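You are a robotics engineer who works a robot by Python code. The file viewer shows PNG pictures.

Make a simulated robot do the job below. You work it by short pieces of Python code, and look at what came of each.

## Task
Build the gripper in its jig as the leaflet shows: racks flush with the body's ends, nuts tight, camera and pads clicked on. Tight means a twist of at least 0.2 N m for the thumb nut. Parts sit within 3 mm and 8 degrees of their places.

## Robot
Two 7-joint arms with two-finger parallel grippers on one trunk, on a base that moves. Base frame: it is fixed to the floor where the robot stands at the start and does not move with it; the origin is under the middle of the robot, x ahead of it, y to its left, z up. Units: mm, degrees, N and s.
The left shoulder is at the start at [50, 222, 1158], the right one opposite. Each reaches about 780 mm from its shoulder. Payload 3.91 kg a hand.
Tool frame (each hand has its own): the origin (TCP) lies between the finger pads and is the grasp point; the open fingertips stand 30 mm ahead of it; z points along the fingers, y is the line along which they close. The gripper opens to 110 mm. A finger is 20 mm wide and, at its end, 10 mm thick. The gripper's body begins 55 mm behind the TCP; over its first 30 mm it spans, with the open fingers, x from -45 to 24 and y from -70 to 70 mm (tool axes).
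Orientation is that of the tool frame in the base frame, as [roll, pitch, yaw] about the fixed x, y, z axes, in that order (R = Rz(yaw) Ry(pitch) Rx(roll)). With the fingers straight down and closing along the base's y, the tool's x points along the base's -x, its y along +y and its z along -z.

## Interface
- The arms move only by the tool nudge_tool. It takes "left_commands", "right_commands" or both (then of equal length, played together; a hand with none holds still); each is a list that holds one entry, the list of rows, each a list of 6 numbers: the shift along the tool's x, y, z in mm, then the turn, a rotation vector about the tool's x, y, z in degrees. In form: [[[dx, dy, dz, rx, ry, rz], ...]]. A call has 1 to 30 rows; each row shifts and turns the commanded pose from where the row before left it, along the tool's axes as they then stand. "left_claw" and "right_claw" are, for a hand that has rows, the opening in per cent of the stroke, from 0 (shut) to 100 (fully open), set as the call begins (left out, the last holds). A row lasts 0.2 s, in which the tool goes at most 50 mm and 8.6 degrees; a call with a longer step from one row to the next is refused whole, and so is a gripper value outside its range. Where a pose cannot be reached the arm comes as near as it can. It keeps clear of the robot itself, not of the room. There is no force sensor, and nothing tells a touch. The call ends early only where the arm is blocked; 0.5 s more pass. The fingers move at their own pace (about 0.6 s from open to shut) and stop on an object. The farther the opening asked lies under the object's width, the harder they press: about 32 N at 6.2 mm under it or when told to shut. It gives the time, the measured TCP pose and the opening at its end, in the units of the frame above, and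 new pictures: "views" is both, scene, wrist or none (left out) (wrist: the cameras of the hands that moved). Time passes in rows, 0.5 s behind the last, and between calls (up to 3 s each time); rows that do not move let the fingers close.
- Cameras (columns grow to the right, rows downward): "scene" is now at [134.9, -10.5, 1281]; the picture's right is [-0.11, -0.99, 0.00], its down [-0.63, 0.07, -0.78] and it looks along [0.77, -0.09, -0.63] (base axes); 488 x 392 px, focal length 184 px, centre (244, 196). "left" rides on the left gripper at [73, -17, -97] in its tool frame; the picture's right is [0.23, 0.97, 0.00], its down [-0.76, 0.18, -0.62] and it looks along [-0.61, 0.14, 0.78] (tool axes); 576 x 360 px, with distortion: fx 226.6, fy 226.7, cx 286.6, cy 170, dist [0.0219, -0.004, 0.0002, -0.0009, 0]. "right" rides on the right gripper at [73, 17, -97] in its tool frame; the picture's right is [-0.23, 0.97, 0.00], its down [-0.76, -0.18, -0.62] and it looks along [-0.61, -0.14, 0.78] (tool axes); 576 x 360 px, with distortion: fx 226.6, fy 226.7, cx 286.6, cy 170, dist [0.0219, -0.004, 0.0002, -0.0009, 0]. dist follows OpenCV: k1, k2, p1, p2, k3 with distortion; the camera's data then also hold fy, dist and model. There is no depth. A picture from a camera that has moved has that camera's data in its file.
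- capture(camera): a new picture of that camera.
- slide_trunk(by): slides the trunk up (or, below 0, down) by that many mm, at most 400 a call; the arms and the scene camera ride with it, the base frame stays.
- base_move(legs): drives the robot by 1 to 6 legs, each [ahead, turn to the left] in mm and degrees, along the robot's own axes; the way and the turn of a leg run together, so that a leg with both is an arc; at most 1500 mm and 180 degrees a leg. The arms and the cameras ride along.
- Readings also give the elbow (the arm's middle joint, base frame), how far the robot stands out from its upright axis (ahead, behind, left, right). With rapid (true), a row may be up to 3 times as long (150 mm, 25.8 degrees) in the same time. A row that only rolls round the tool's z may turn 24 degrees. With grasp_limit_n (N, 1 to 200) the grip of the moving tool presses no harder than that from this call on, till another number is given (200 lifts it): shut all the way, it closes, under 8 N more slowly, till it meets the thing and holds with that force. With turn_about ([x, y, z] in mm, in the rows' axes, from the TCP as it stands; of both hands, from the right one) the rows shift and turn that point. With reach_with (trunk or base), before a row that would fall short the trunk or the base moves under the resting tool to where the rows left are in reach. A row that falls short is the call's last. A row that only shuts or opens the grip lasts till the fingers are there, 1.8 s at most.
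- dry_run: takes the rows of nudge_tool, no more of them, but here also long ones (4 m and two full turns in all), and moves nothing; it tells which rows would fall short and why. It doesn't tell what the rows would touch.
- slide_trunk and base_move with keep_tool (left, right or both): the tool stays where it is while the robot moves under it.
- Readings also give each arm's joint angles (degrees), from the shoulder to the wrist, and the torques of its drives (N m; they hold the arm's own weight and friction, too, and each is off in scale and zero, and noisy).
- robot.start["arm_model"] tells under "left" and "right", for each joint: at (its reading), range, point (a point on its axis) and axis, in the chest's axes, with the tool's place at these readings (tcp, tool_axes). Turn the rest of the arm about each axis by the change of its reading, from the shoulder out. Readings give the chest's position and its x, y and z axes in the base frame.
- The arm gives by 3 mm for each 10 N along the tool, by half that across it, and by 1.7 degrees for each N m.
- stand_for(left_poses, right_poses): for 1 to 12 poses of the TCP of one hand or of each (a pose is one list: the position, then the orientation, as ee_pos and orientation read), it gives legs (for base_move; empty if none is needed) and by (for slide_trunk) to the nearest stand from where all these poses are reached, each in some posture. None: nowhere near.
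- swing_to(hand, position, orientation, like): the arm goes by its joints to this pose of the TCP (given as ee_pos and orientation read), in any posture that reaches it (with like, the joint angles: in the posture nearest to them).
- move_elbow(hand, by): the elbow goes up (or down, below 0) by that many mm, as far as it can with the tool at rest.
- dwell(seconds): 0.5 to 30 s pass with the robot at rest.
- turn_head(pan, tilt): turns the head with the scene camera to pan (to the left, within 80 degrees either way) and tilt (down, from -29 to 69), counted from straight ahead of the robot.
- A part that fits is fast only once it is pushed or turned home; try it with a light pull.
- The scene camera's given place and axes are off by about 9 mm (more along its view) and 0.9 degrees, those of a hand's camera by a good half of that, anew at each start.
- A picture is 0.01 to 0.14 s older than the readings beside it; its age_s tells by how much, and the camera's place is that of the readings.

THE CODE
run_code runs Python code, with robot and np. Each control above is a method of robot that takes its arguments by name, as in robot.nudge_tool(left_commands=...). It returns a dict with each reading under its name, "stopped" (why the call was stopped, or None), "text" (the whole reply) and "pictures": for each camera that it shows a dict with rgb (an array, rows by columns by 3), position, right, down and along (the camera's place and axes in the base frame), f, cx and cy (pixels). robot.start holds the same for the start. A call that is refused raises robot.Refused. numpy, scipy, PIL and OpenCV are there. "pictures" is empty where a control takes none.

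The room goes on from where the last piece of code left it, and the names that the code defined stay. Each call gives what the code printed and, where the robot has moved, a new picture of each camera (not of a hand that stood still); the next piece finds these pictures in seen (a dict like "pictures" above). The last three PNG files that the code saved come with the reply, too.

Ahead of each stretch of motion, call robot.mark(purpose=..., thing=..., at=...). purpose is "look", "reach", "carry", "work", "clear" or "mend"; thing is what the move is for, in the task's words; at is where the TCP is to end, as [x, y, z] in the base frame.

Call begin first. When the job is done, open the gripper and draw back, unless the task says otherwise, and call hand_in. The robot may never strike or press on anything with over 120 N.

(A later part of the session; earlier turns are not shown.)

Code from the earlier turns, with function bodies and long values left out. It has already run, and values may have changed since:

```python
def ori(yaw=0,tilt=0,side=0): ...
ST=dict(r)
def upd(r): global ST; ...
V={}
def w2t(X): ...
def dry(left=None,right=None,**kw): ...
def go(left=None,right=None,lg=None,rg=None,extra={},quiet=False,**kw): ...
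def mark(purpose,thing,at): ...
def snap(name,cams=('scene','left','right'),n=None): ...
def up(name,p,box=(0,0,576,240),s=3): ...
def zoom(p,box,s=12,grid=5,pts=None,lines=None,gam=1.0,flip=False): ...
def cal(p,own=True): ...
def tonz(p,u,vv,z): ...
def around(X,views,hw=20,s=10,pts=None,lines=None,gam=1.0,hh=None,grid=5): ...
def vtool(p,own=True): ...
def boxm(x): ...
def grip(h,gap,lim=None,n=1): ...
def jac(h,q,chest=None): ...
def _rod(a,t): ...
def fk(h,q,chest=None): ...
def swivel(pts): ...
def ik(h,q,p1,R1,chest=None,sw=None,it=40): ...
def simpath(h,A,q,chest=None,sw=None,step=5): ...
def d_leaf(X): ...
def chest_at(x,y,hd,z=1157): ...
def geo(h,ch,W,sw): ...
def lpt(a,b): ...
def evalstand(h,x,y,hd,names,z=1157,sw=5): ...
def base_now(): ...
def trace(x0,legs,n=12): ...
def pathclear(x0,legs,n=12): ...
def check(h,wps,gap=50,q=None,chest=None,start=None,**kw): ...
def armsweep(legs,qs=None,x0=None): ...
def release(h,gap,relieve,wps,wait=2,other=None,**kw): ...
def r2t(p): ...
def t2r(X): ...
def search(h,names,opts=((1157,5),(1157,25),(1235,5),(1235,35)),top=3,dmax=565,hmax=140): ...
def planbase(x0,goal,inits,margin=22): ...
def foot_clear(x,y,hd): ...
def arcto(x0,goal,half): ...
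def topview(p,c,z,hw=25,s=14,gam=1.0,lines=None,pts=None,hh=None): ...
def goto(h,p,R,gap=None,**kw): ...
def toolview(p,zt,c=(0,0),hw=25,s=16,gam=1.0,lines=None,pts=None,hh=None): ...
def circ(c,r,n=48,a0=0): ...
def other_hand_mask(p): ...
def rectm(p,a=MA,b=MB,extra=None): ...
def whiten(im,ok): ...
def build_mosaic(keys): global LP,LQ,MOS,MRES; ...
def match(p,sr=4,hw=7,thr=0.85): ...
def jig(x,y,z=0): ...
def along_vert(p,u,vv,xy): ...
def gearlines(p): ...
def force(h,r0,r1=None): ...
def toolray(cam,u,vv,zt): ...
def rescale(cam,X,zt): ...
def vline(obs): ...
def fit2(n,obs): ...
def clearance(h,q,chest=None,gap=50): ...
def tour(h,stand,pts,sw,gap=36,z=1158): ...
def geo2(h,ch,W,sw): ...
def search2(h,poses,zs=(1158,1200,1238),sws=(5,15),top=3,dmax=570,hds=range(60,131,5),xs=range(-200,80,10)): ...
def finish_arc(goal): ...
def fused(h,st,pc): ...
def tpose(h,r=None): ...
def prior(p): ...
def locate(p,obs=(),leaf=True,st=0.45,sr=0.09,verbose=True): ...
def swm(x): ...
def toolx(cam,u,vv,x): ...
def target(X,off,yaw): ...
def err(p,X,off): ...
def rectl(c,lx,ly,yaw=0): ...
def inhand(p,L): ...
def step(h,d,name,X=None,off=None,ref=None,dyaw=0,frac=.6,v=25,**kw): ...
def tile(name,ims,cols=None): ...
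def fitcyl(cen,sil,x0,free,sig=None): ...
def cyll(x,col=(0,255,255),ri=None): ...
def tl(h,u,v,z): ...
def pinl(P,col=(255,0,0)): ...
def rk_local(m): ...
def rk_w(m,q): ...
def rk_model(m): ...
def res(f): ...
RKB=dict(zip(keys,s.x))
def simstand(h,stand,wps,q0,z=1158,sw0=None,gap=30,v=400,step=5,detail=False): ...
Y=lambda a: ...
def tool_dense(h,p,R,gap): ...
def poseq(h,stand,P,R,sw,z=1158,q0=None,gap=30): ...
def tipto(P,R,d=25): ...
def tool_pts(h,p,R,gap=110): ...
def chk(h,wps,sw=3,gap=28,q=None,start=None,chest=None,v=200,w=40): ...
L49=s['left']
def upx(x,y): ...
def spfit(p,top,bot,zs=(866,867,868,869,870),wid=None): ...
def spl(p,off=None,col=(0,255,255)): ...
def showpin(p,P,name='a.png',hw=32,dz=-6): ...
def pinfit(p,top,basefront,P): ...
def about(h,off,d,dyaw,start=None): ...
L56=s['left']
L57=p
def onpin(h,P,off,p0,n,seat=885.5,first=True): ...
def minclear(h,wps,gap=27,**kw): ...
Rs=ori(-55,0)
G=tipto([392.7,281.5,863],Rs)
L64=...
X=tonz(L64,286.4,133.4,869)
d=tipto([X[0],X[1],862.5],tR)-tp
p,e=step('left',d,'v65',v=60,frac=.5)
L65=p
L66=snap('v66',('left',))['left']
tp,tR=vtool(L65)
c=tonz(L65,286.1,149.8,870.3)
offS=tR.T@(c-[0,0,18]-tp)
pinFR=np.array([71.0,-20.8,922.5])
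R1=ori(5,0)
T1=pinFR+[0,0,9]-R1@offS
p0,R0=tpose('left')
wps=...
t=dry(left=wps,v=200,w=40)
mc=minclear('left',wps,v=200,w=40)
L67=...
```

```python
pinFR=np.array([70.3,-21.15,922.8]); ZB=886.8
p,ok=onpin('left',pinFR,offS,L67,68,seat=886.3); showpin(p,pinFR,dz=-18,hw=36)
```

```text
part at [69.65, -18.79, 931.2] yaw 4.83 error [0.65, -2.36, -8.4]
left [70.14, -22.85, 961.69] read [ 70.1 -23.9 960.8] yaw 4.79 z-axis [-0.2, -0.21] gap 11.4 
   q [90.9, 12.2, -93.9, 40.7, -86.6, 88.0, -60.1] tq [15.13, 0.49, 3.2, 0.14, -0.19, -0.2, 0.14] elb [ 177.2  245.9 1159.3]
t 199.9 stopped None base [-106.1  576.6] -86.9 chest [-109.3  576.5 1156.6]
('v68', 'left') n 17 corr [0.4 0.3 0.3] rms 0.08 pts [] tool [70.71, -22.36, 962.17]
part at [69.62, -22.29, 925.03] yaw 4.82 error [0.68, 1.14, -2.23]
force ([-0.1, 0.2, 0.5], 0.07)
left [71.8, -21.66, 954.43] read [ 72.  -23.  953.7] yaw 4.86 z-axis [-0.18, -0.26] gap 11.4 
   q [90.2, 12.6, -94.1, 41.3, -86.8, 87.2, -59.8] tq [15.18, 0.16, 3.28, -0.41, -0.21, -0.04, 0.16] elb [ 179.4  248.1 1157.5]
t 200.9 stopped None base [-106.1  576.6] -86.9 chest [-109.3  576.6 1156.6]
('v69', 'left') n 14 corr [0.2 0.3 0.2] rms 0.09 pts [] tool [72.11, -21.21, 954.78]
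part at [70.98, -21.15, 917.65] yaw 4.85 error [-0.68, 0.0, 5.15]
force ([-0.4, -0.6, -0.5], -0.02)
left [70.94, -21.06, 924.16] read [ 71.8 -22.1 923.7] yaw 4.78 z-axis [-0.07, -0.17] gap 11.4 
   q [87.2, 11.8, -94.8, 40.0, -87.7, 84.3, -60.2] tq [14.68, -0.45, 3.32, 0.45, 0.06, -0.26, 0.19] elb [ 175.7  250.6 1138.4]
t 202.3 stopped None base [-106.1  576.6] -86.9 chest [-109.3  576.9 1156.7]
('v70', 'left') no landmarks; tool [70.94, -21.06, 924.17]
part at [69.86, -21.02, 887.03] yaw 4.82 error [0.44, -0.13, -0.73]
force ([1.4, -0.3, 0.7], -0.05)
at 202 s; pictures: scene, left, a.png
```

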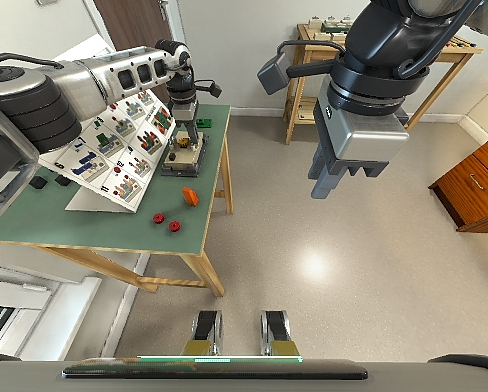

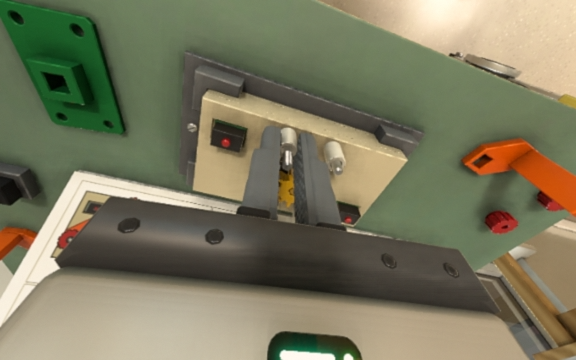

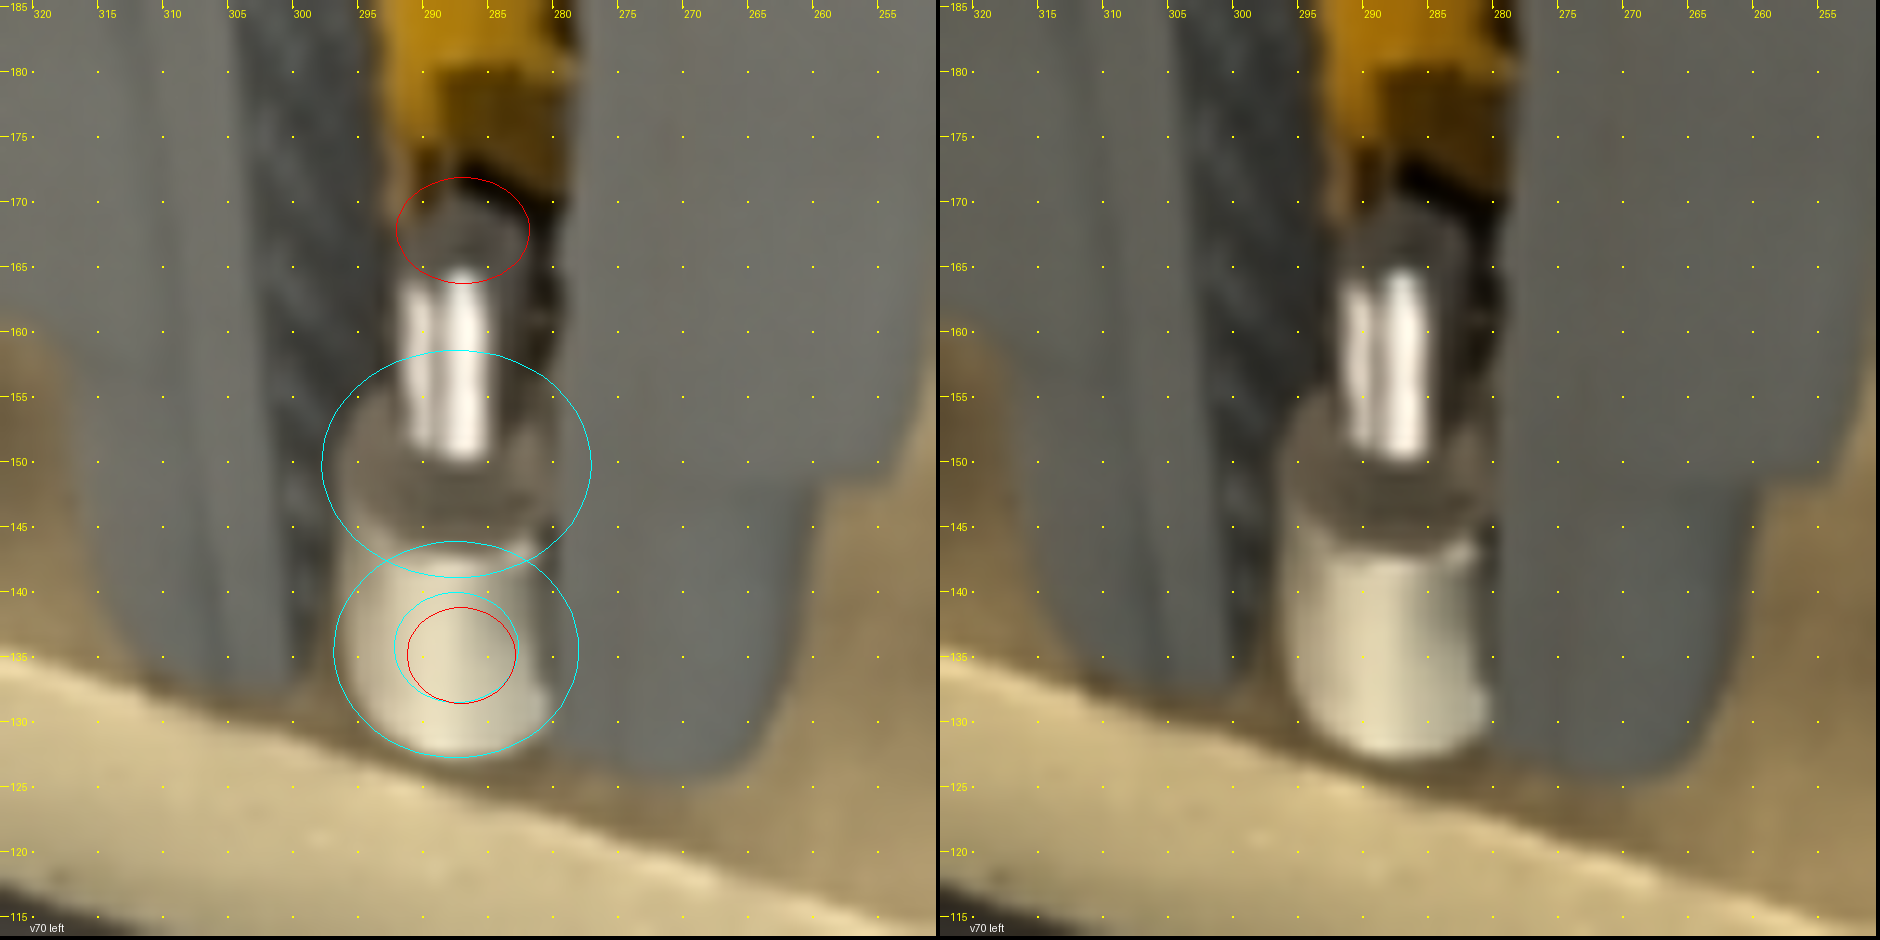

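```python
p0,R0=tpose('left')
mark('clear','spacer',p0+[0,0,50])
release('left',28,[0,0,0],[(p0+[0,0,50],R0)],v=120)
L71=snap('v71',('left',))['left']; locate(L71); up('b.png',L71)
RK0=dict(RKB); RK0.update(L=96,H=18,W=14.1,Wr=8.6,p=7.854,g0=28.7,t0=-1.6,t1=15.5,Lp=19.6,hp=7.5,ss=10,ts=7,zs=44.5,z=850.7)
def rk_lines(m,col=(255,255,0)):
    H=m['H']; Hp=H+m['hp']; prof=[(0,0),(0,m['W']),(m['g0']-3.3,m['W'])]
    for k in range(9):
        g=m['g0']+k*m['p']; prof+=[(g-3.1,m['W']),(g-1.1,m['Wr']),(g+1.1,m['Wr']),(g+3.1,m['W'])]
    prof+=[(m['L'],m['W']),(m['L'],0),(0,0)]
    pl=[(0,m['t0']),(m['Lp'],m['t0']),(m['Lp'],m['t1']),(0,m['t1']),(0,m['t0'])]
    bo=[(0,0),(m['L'],0),(m['L'],m['W']),(0,m['W']),(0,0)]
    return [([rk_w(m,(*q,H)) for q in prof],col),([rk_w(m,(*q,Hp)) for q in pl],(255,0,0)),([rk_w(m,(*q,0)) for q in bo],(0,255,255)),(circ(rk_w(m,(m['ss'],m['ts'],m['zs'])),3.3),(255,0,255))]
RKA=dict(RK0); RKA.update(x=412.5,y=65.3,yaw=10.8)
ims=around(np.array([458,82,868]),[V['v16']['left'],V['v17']['left'],V['v5']['left'],L49],hw=60,hh=36,s=8,lines=rk_lines(RKA),gam=.7)
tile('a.png',ims,2)
```

```text
left [72.33, -20.34, 973.3] read [ 73.1 -20.9 973.4] yaw 4.76 z-axis [-0.08, -0.27] gap 28.1 
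   q [91.9, 13.0, -93.5, 42.3, -86.5, 89.1, -59.3] tq [15.06, 0.12, 4.01, -0.17, -0.11, -0.01, 0.2] elb [ 179.9  245.1 1165.6]
t 204.1 stopped None base [-106.1  576.6] -86.9 chest [-109.3  576.6 1156.6]
('v71', 'left') n 20 corr [ 0.1  0.2 -0.1] rms 0.07 pts [] tool [72.35, -20.04, 973.21]
at 204 s; pictures: scene, left, b.png, a.png
```

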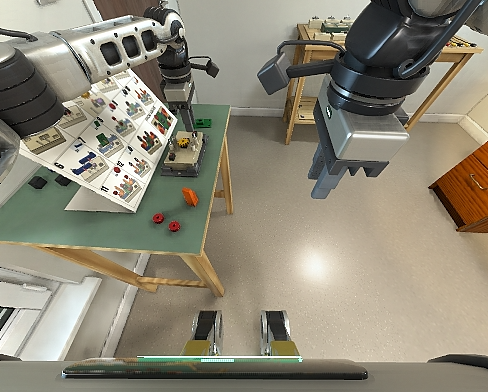

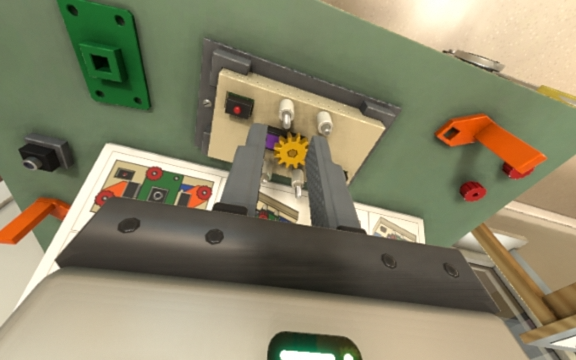

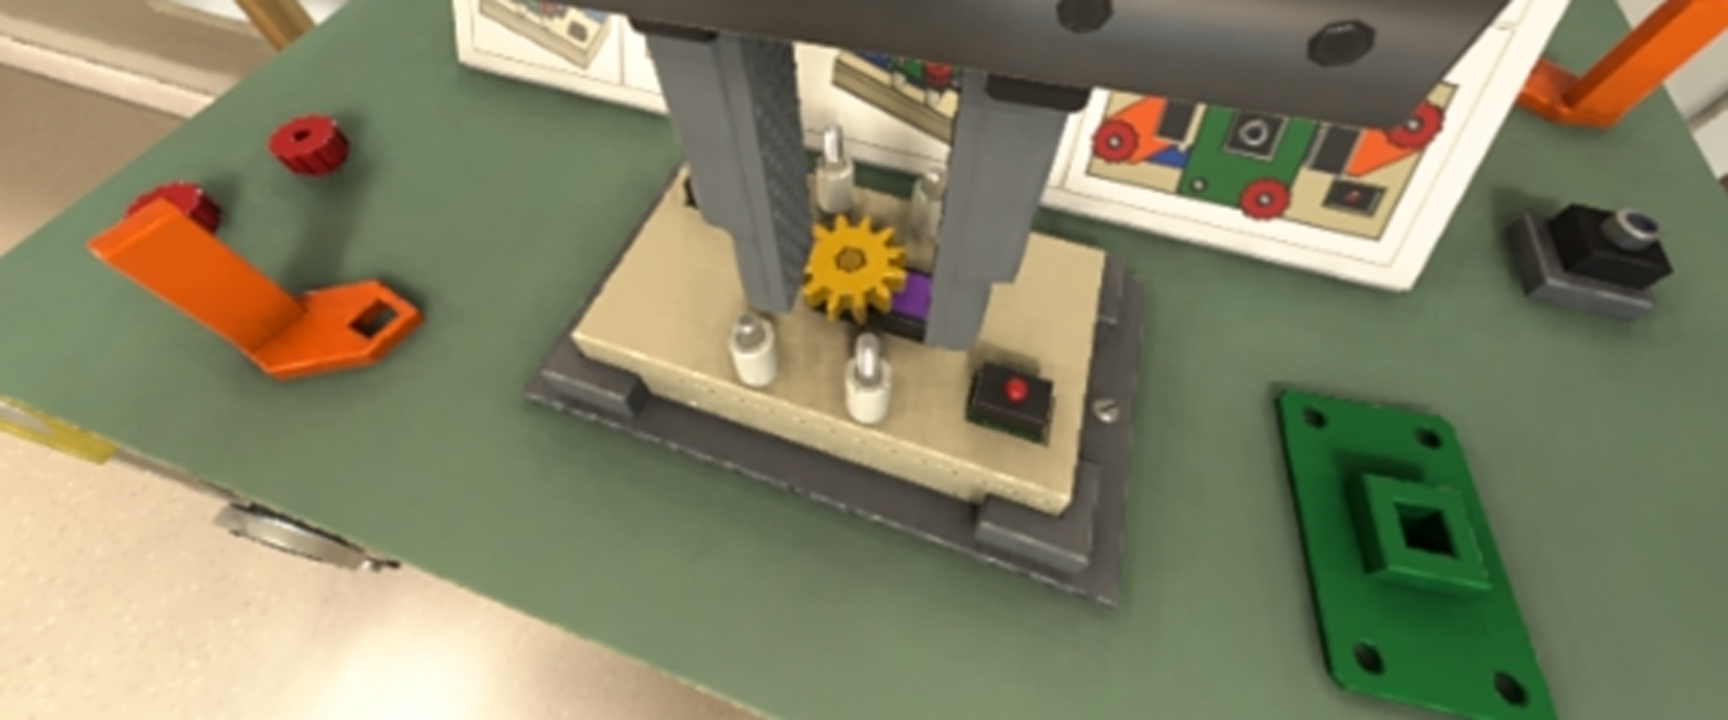

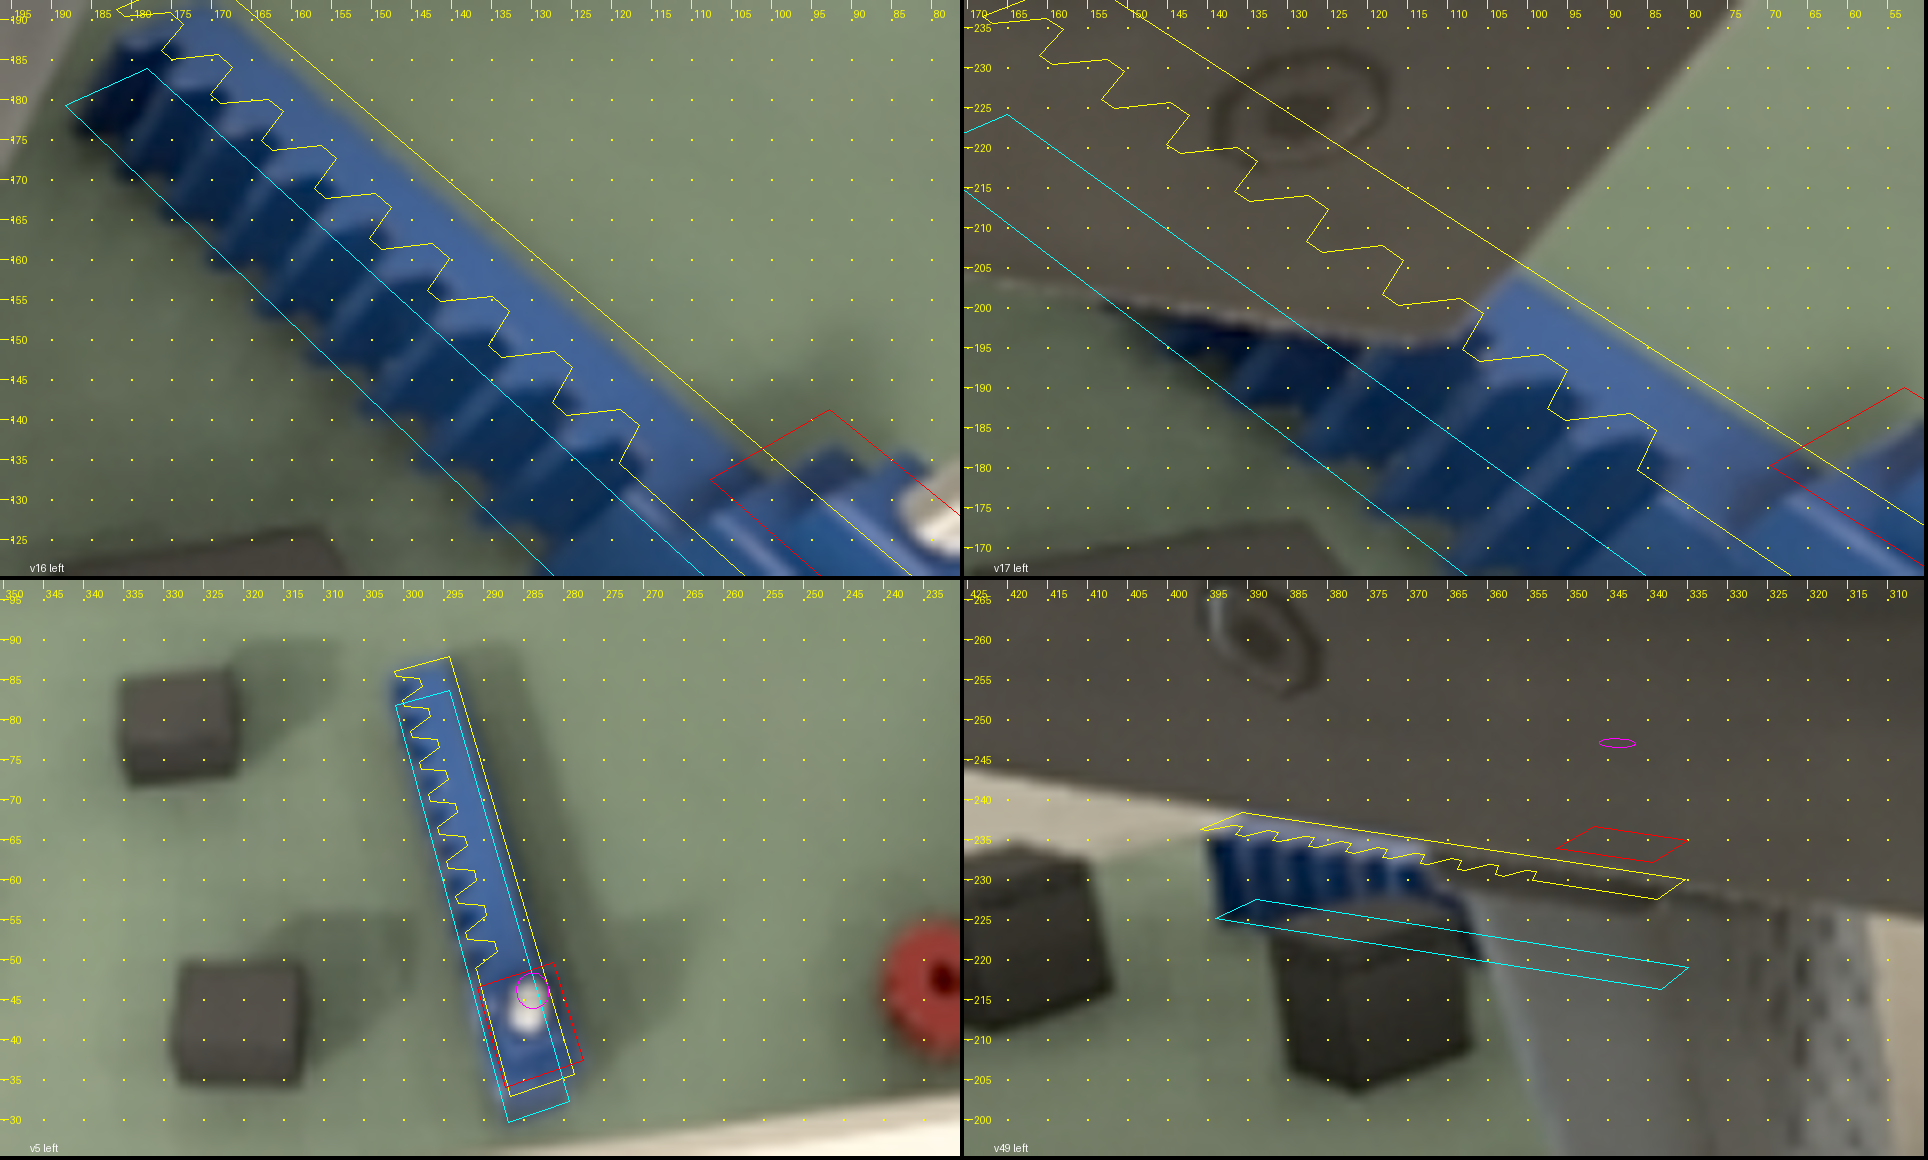

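```python
print('support corner',tonz(L64,*upx(1240,148),853),tonz(L64,*upx(1728,432),853),'plate corner',tonz(L64,*upx(1050,271),853))
ims=[]
for p in (L56,L57,L64,L65,V['v16']['left'],V['v5']['left']):
    ims.append(zoom(p,(0,0,576,260),s=1.6 if False else 2,grid=50,flip=True,gam=.8))
tile('a.png',ims[:4],2); tile('b.png',ims[4:]+[zoom(V['v17']['left'],(0,0,576,260),s=2,grid=50,flip=True),zoom(V['v4']['left'],(0,0,576,260),s=2,grid=50,flip=True)],2)
```

```text
support corner [365.4 144.8 853. ] [242.  143.7 853. ] plate corner [375.6 227.9 853. ]
at 204 s; pictures: a.png, b.png
```

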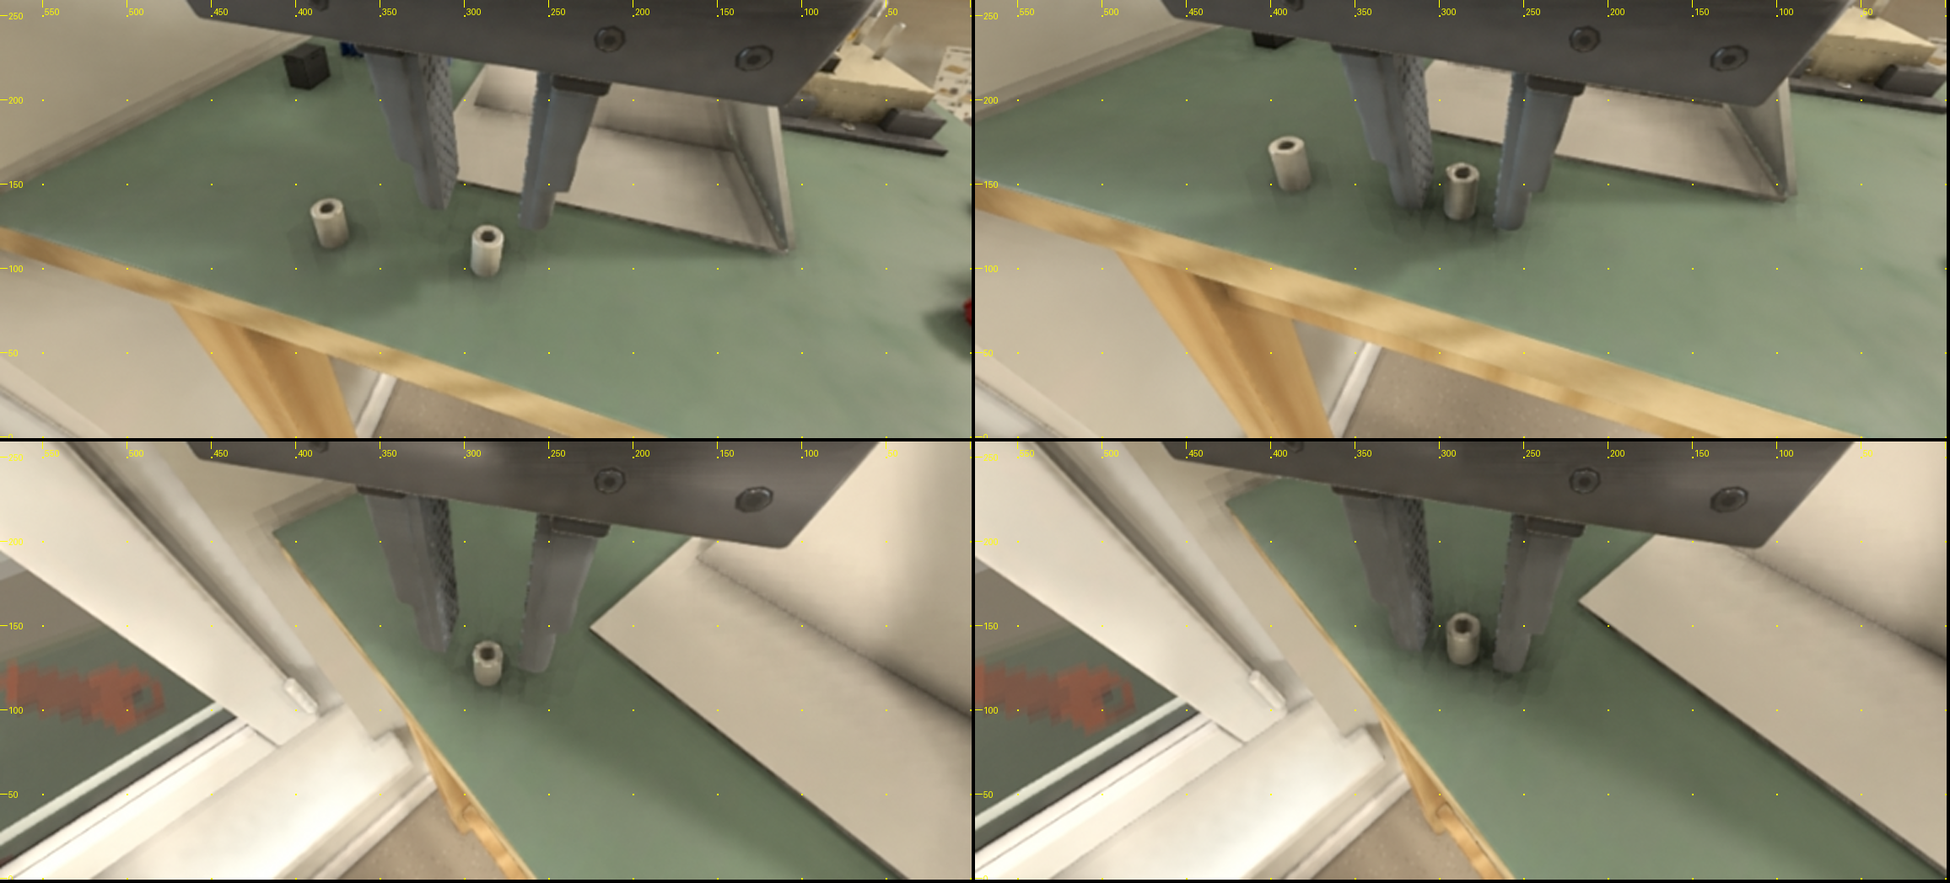

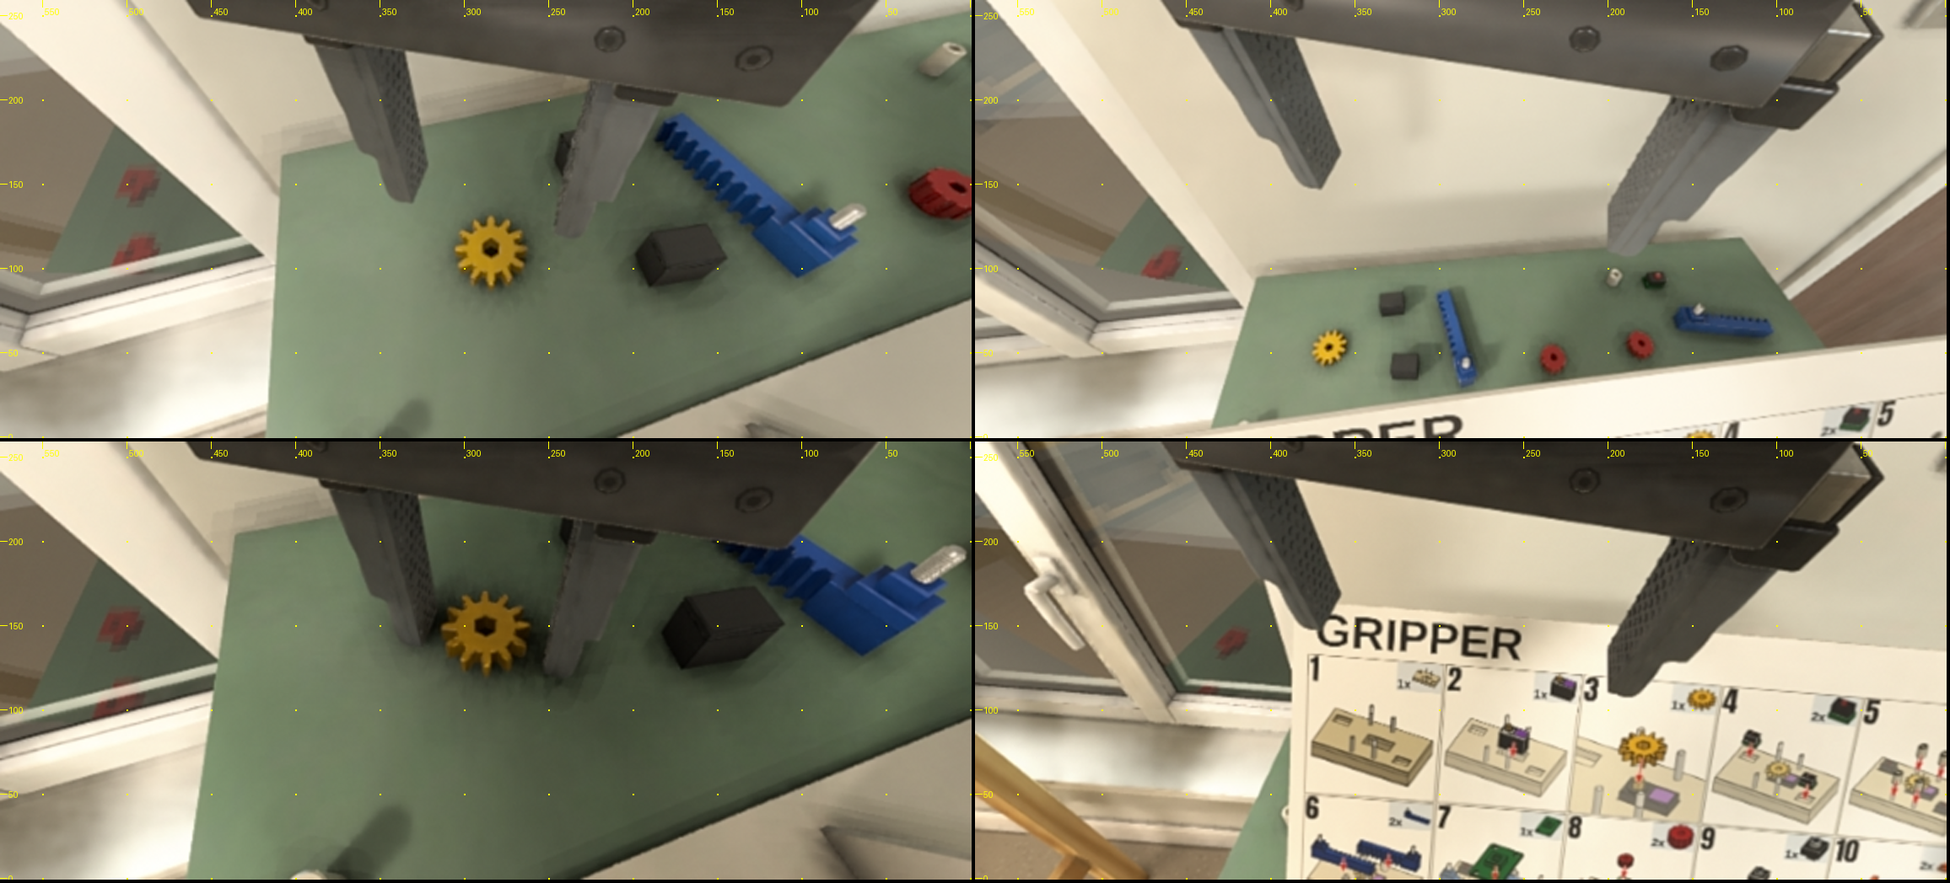

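```python
G0=np.array([365.4,144.5,853]); lines=[([G0,[336,144.5,1115]],(255,0,0)),([G0,[290,144.5,1035]],(0,255,0)),([G0,[245,144.5,957]],(0,0,255))]
lines=[([G0+(np.array(l[1])-G0)*t for t in np.linspace(0,.45,10)],c) for l,c in lines]
ims=around(G0+[-8,0,8],[L56,L64,V['v16']['left'],V['v17']['left']],hw=40,hh=30,s=11,lines=lines,gam=1.3)
tile('a.png',ims,2)
for k in ('v33','v34','v39','v40'): print(k,w2t(cal(V[k]['right'])['position']))
```

```text
v33 [ 424.9 -150.6 1025.7]
v34 [ 425.8 -152.   987.6]
v39 [ 430.5 -109.2 1022.8]
v40 [ 428.8 -108.   986.8]
at 204 s; pictures: a.png
```

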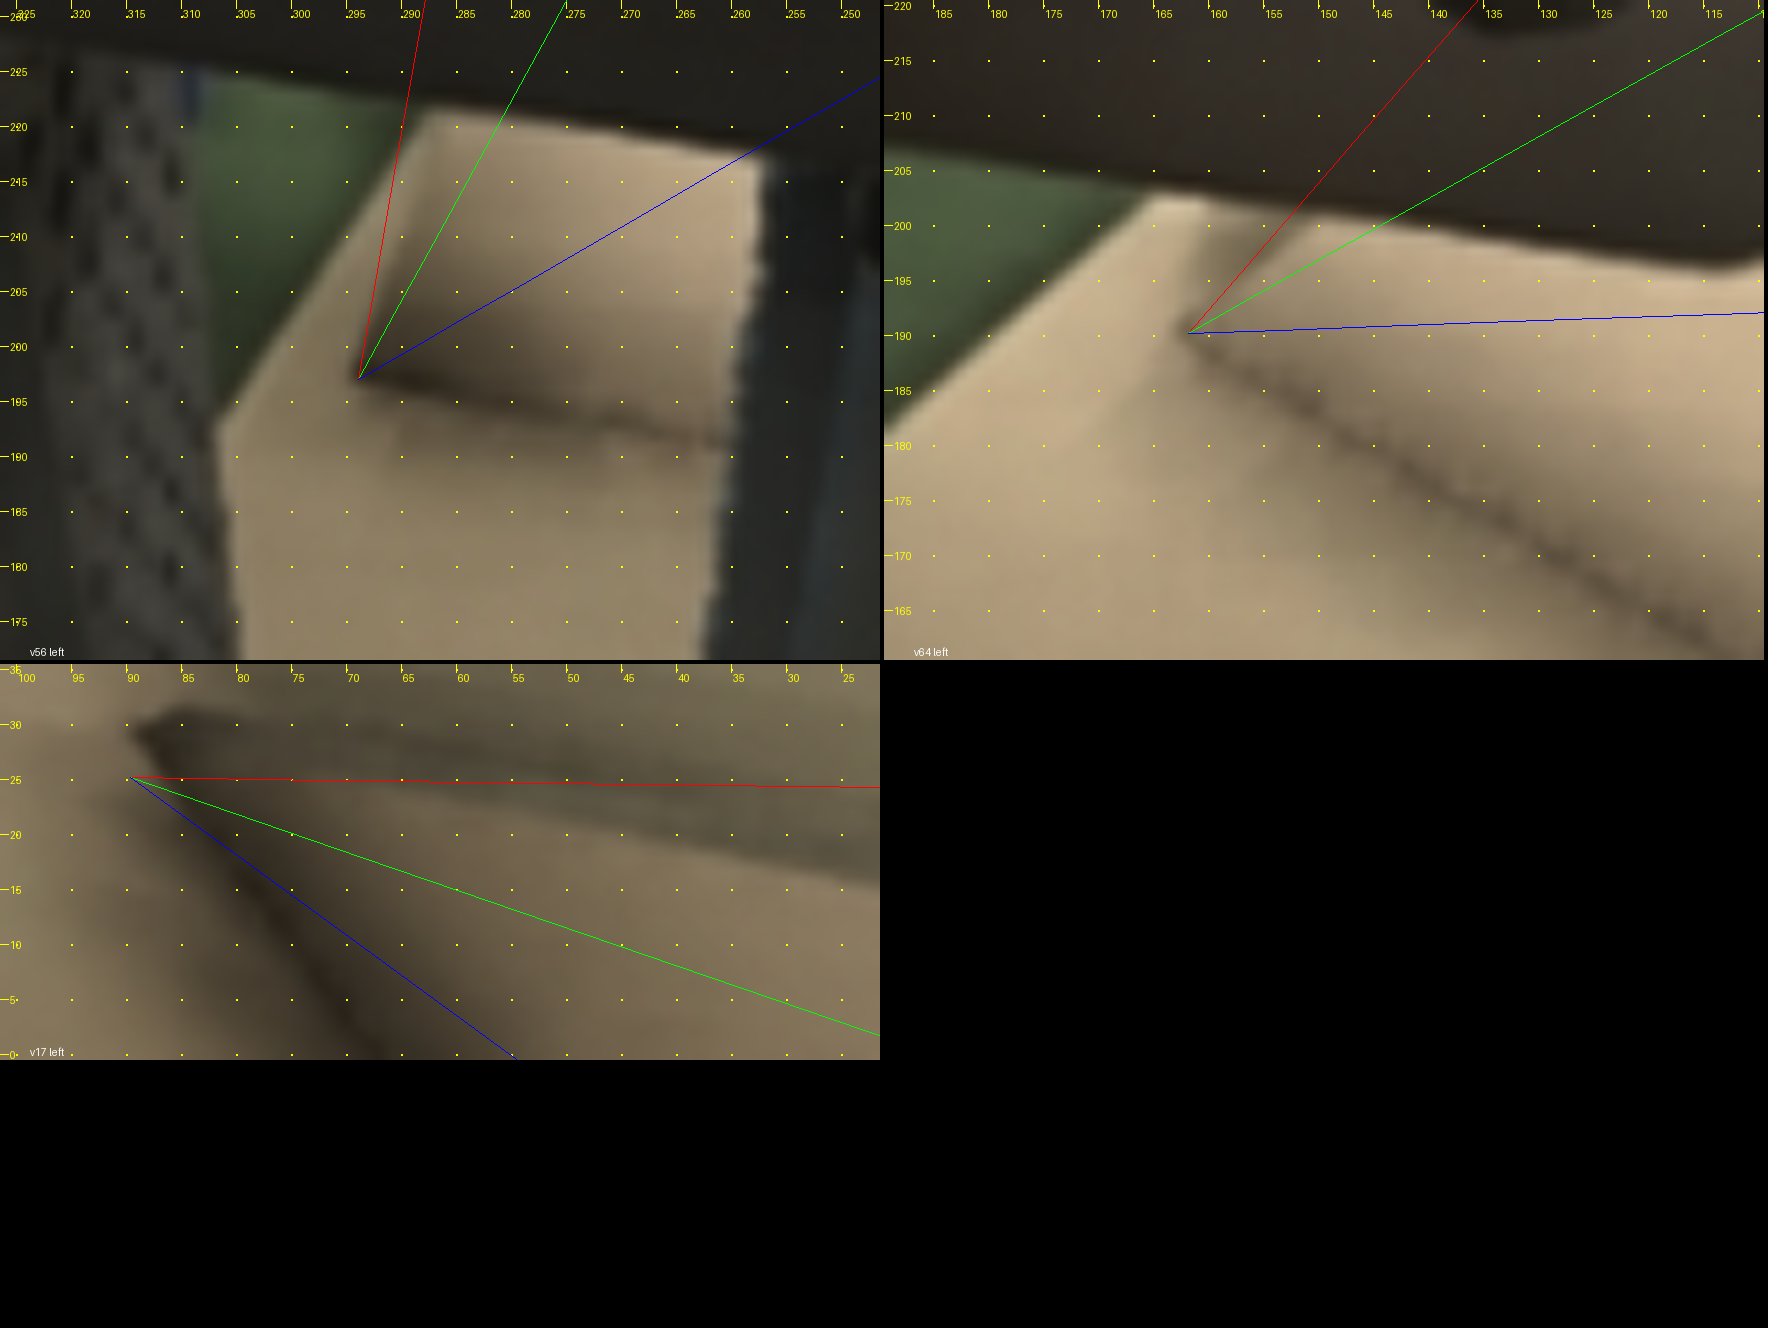

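```python
if 'd_leaf0' not in globals(): d_leaf0=d_leaf
def d_gus(X):
    X=np.atleast_2d(X); P=X[:,[0,2]]; T=np.array([[186,853.],[368,853],[316,1080]]); ds=[]; ins=np.ones(len(X),bool)
    for a,b in zip(T,np.roll(T,-1,0)):
        e=b-a; t=np.clip((P-a)@e/(e@e),0,1); ds.append(np.linalg.norm(P-a-t[:,None]*e,axis=1)); ins&=(e[0]*(P-a)[:,1]-e[1]*(P-a)[:,0])>=0
    d=np.where(ins,0,np.min(ds,0)); dy=np.maximum(0,np.minimum(abs(X[:,1]-143),abs(X[:,1]+112))-3); return np.hypot(d,dy)
def d_leaf(X): return np.minimum(d_leaf0(X),d_gus(X))
GA=rk_w(RKA,(36,7,18))+[0,0,21.7]; print(GA); yA=10.8
def path_in(p0): return [([85,130,1000],Y(-20)),([135,255,985],Y(-50)),([235,322,975],Y(-62)),([350,322,965],Y(-55)),([440,280,960],Y(-25)),([465,180,955],Y(0)),([460,110,950],Y(yA)),(GA+[0,0,42],Y(yA)),(GA,Y(yA))]
q0=np.array(ST['left_joint angles'])
for hd in (-87,-95,-100,-104):
    print(hd); o=simstand('left',(-106.1,576.6,hd),path_in(0),q0,z=1156,detail=(hd==-100),gap=30,v=250)
    print('  ik %.1f'%o[:,0].max(),'clear',np.round(o[:,1:4].min(0)),o[:,1:4].argmin(0),'joint',np.round(o[o[:,4].argmin(),4:6]),o[:,4].argmin(), 'fixed sw',[np.round(poseq('left',(-106.1,576.6,hd),GA,Y(yA),sw,1156)[2][0]) for sw in (5,12,20)])
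```

```text
[446.6  78.9 890.4]
-87
  ik 0.1 clear [ 8. 19. 64.] [8 5 6] joint [6. 4.] 2 fixed sw [np.float64(9.0), np.float64(8.0), np.float64(6.0)]
-95
  ik 0.1 clear [21. 19. 64.] [8 5 6] joint [1. 4.] 2 fixed sw [np.float64(22.0), np.float64(21.0), np.float64(20.0)]
-100
[  85  130 1000] -20 [  0.  20. 130. 195.  23.   6.   1.] [ 98.  62. -93. 112. -85.  92. -50.]
[135 255 985] -50 [  0.  27.  77. 133.   4.   4.  -1.] [ 97.  85. -93. 140. -86.  93. -75.]
[235 322 975] -62 [  7.  94.  52. 118.   0.   4.  -5.] [  97.  118.  -92.  144.  -89.   95. -115.]
[350 322 965] -55 [  7.  56.  20. 127.   0.   4.  -4.] [  96.  128.  -93.  127.  -92.   94. -136.]
[440 280 960] -25 [ 0. 52. 20. 72. 17.  4. -4.] [  97.  119.  -95.  103.  -93.   92. -121.]
[465 180 955] 0 [ 0. 70. 19. 69. 23.  6. -0.] [ 98.  99. -98.  80. -91.  89. -99.]
[460 110 950] 11 [ 0. 54. 31. 64. 26.  6.  4.] [  96.   84. -101.   63.  -87.   86.  -90.]
[447.  79. 932.] 11 [ 0. 33. 33. 64. 29.  6.  8.] [  93.   77. -102.   56.  -84.   83.  -91.]
[447.  79. 890.] 11 [ 0. 23. 33. 77. 32.  6. 15.] [  87.   76. -104.   54.  -81.   76.  -92.]
  ik 7.3 clear [20. 19. 64.] [0 5 6] joint [0. 4.] 2 fixed sw [np.float64(25.0), np.float64(24.0), np.float64(23.0)]
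-104
  ik 15.5 clear [15. 19. 64.] [0 5 6] joint [0. 4.] 2 fixed sw [np.float64(25.0), np.float64(24.0), np.float64(24.0)]
at 204 s; pictures: none, as the robot has not moved
```

```python
GA=rk_w(RKA,(35,7,18))+[0,0,22]
PIN=[([90,130,995],Y(-25)),([140,245,975],Y(-58)),([245,308,958],Y(-72)),([350,312,945],Y(-66)),([440,275,945],Y(-35)),([466,185,950],Y(-5)),([462,115,945],Y(yA)),(GA+[0,0,42],Y(yA),100)]
for hd in (-93,-94,-95,-96):
    o=simstand('left',(-106.1,576.6,hd),PIN+[(GA,Y(yA))],q0,z=1156,detail=(hd==-94),gap=30,v=250)
    print(hd,'  ik %.1f'%o[:,0].max(),'clear',np.round(o[:,1:4].min(0)),o[:,1:4].argmin(0),'joint',np.round(o[o[:,4].argmin(),4:6]),o[:,4].argmin())
armsweep([[0,-7.5]])
```

```text
-93   ik 0.1 clear [19. 16. 62.] [8 3 6] joint [6. 4.] 2
[ 90 130 995] -25 [  0.  28. 121. 197.  24.   6.   2.] [ 96.  53. -93. 106. -86.  91. -57.]
[140 245 975] -58 [  0.  36.  61. 133.  10.   4.   1.] [ 95.  75. -94. 134. -88.  90. -85.]
[245 308 958] -72 [  0.  78.  35. 110.   5.   4.  -0.] [  94.  105.  -95.  139.  -92.   90. -124.]
[350 312 945] -66 [  0.  39.  16. 112.   5.   4.   1.] [  93.  114.  -96.  124.  -93.   87. -142.]
[440 275 945] -35 [ 0. 38. 16. 66. 20.  4.  1.] [  94.  108.  -96.  101.  -92.   87. -128.]
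[466 185 950] -5 [ 0. 66. 26. 63. 28.  6.  3.] [  94.   89.  -97.   78.  -89.   87. -103.]
[462 115 945] 11 [ 0. 56. 30. 62. 28.  6.  5.] [ 92.  74. -98.  59. -86.  85. -91.]
[446.  79. 933.] 11 [ 0. 29. 32. 62. 30.  6.  8.] [ 90.  66. -98.  50. -85.  84. -91.]
[446.  79. 891.] 11 [ 0. 20. 32. 78. 31.  6. 12.] [ 84.  65. -99.  48. -82.  78. -92.]
-94   ik 0.1 clear [20. 16. 62.] [8 3 6] joint [5. 4.] 2
-95   ik 0.0 clear [21. 16. 62.] [8 3 6] joint [5. 4.] 2
-96   ik 0.0 clear [21. 16. 62.] [8 3 6] joint [4. 4.] 2
left sweep clear arm/tool/wall [100.9 135.5 340.3] to the other leaflet tcp/elbow [965. 695.] elbow z 1165 end tcp [ -6.8 -38.9 972.8]
right sweep clear arm/tool/wall [506.2 409.4 680.9] to the other leaflet tcp/elbow [760. 915.] elbow z 1207 end tcp [-249.2  286.8 1077. ]
at 204 s; pictures: none, as the robot has not moved
```

```python
mark('reach','rack',GA)
r=upd(robot.base_move(legs=[[0,-7.5]])); print(r['stopped'],base_now())
wps=[([75,125,995],Y(-28))]+PIN[1:]
check('left',wps+[(GA,Y(yA))],gap=30,v=200,w=40); t=dry(left=wps+[(GA,Y(yA))],v=200,w=40); mc=minclear('left',wps,gap=30,v=200,w=40); print(mc)
if 'every row' in t and mc[0]>12 and abs(base_now()[2]+94.5)<2.5:
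    go(left=wps,lg=30,v=200,w=40)
    s=snap('v72',('left','scene')); L72=s['left']; locate(L72)
    tile('a.png',around(rk_w(RKA,(45,7,18)),[L72],hw=45,hh=65,s=10,lines=rk_lines(RKA),gam=.7)+around(rk_w(RKA,(45,7,18)),[L72],hw=45,hh=65,s=10,gam=.7),2); up('b.png',L72)
```

```text
None [-110.2  579.6  -94.5]
left ik err 0.1 0.0 clear arm/tool/wall [17.1 13.1 62.6] joint margins [74. 32. 48.  5. 71. 24. 31.] end q [ 84.  65. -99.  47. -82.  78. -93.] elbow [ 358.   347.6 1138.7]
rows 30 every row is in reach
[ 12.  347.6 309.1 946.1]
at 205 s; pictures: scene, right, left
```

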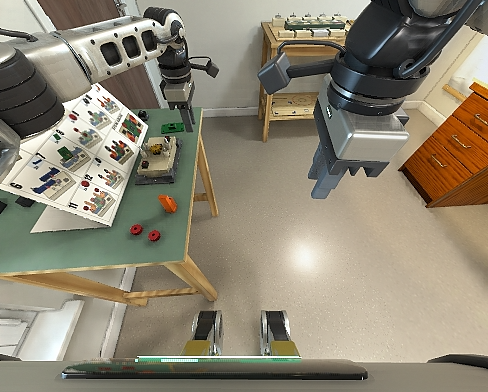

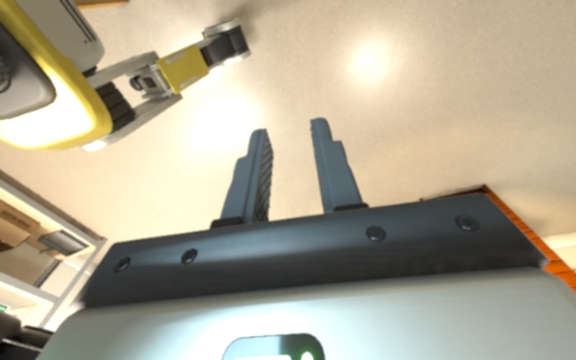

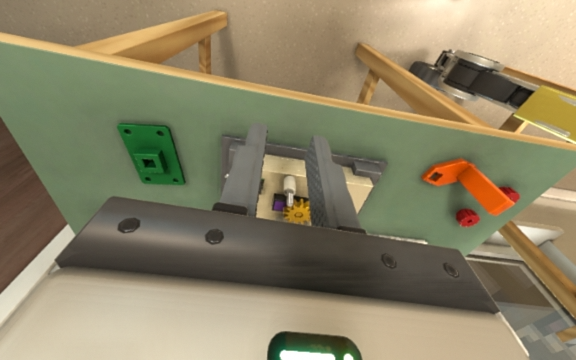

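```python
PIN=[([75,125,995],Y(-28)),([140,245,975],Y(-58)),([245,312,958],Y(-74)),([355,318,945],Y(-70)),([445,282,945],Y(-38)),([466,185,950],Y(-5)),([462,115,945],Y(yA)),(GA+[0,0,42],Y(yA),100)]
wps=PIN
check('left',wps+[(GA,Y(yA))],gap=30,v=200,w=40); t=dry(left=wps+[(GA,Y(yA))],v=200,w=40); mc=minclear('left',wps,gap=30,v=200,w=40); print(mc)
if 'every row' in t and mc[0]>14:
    go(left=wps,lg=30,v=200,w=40)
    s=snap('v72',('left','scene')); L72=s['left']; locate(L72)
    tile('a.png',around(rk_w(RKA,(45,7,18)),[L72],hw=45,hh=65,s=10,lines=rk_lines(RKA),gam=.7)+around(rk_w(RKA,(45,7,18)),[L72],hw=45,hh=65,s=10,gam=.7),2); up('b.png',L72)
```

```text
left ik err 0.1 0.0 clear arm/tool/wall [17.1 20.6 58.9] joint margins [74. 31. 48.  5. 71. 24. 26.] end q [ 84.  65. -99.  47. -82.  78. -93.] elbow [ 358.   347.6 1138.8]
rows 30 every row is in reach
[ 20.5 355.4 314.6 945.8]
left [446.98, 79.67, 932.74] read [447.3  79.5 932. ] yaw 10.68 z-axis [-0.21, 0.0] gap 30.2 
   q [87.6, 66.6, -94.9, 49.0, -85.8, 84.1, -92.7] tq [9.34, 0.93, 4.03, -0.11, -0.15, -0.18, 0.2] elb [ 360.3  354.4 1149.2]
t 211.5 stopped None base [-110.2  579.6] -94.5 chest [-109.6  576.  1158.4]
('v72', 'left') no landmarks; tool [446.98, 79.66, 932.75]
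at 212 s; pictures: scene, left, a.png, b.png
```

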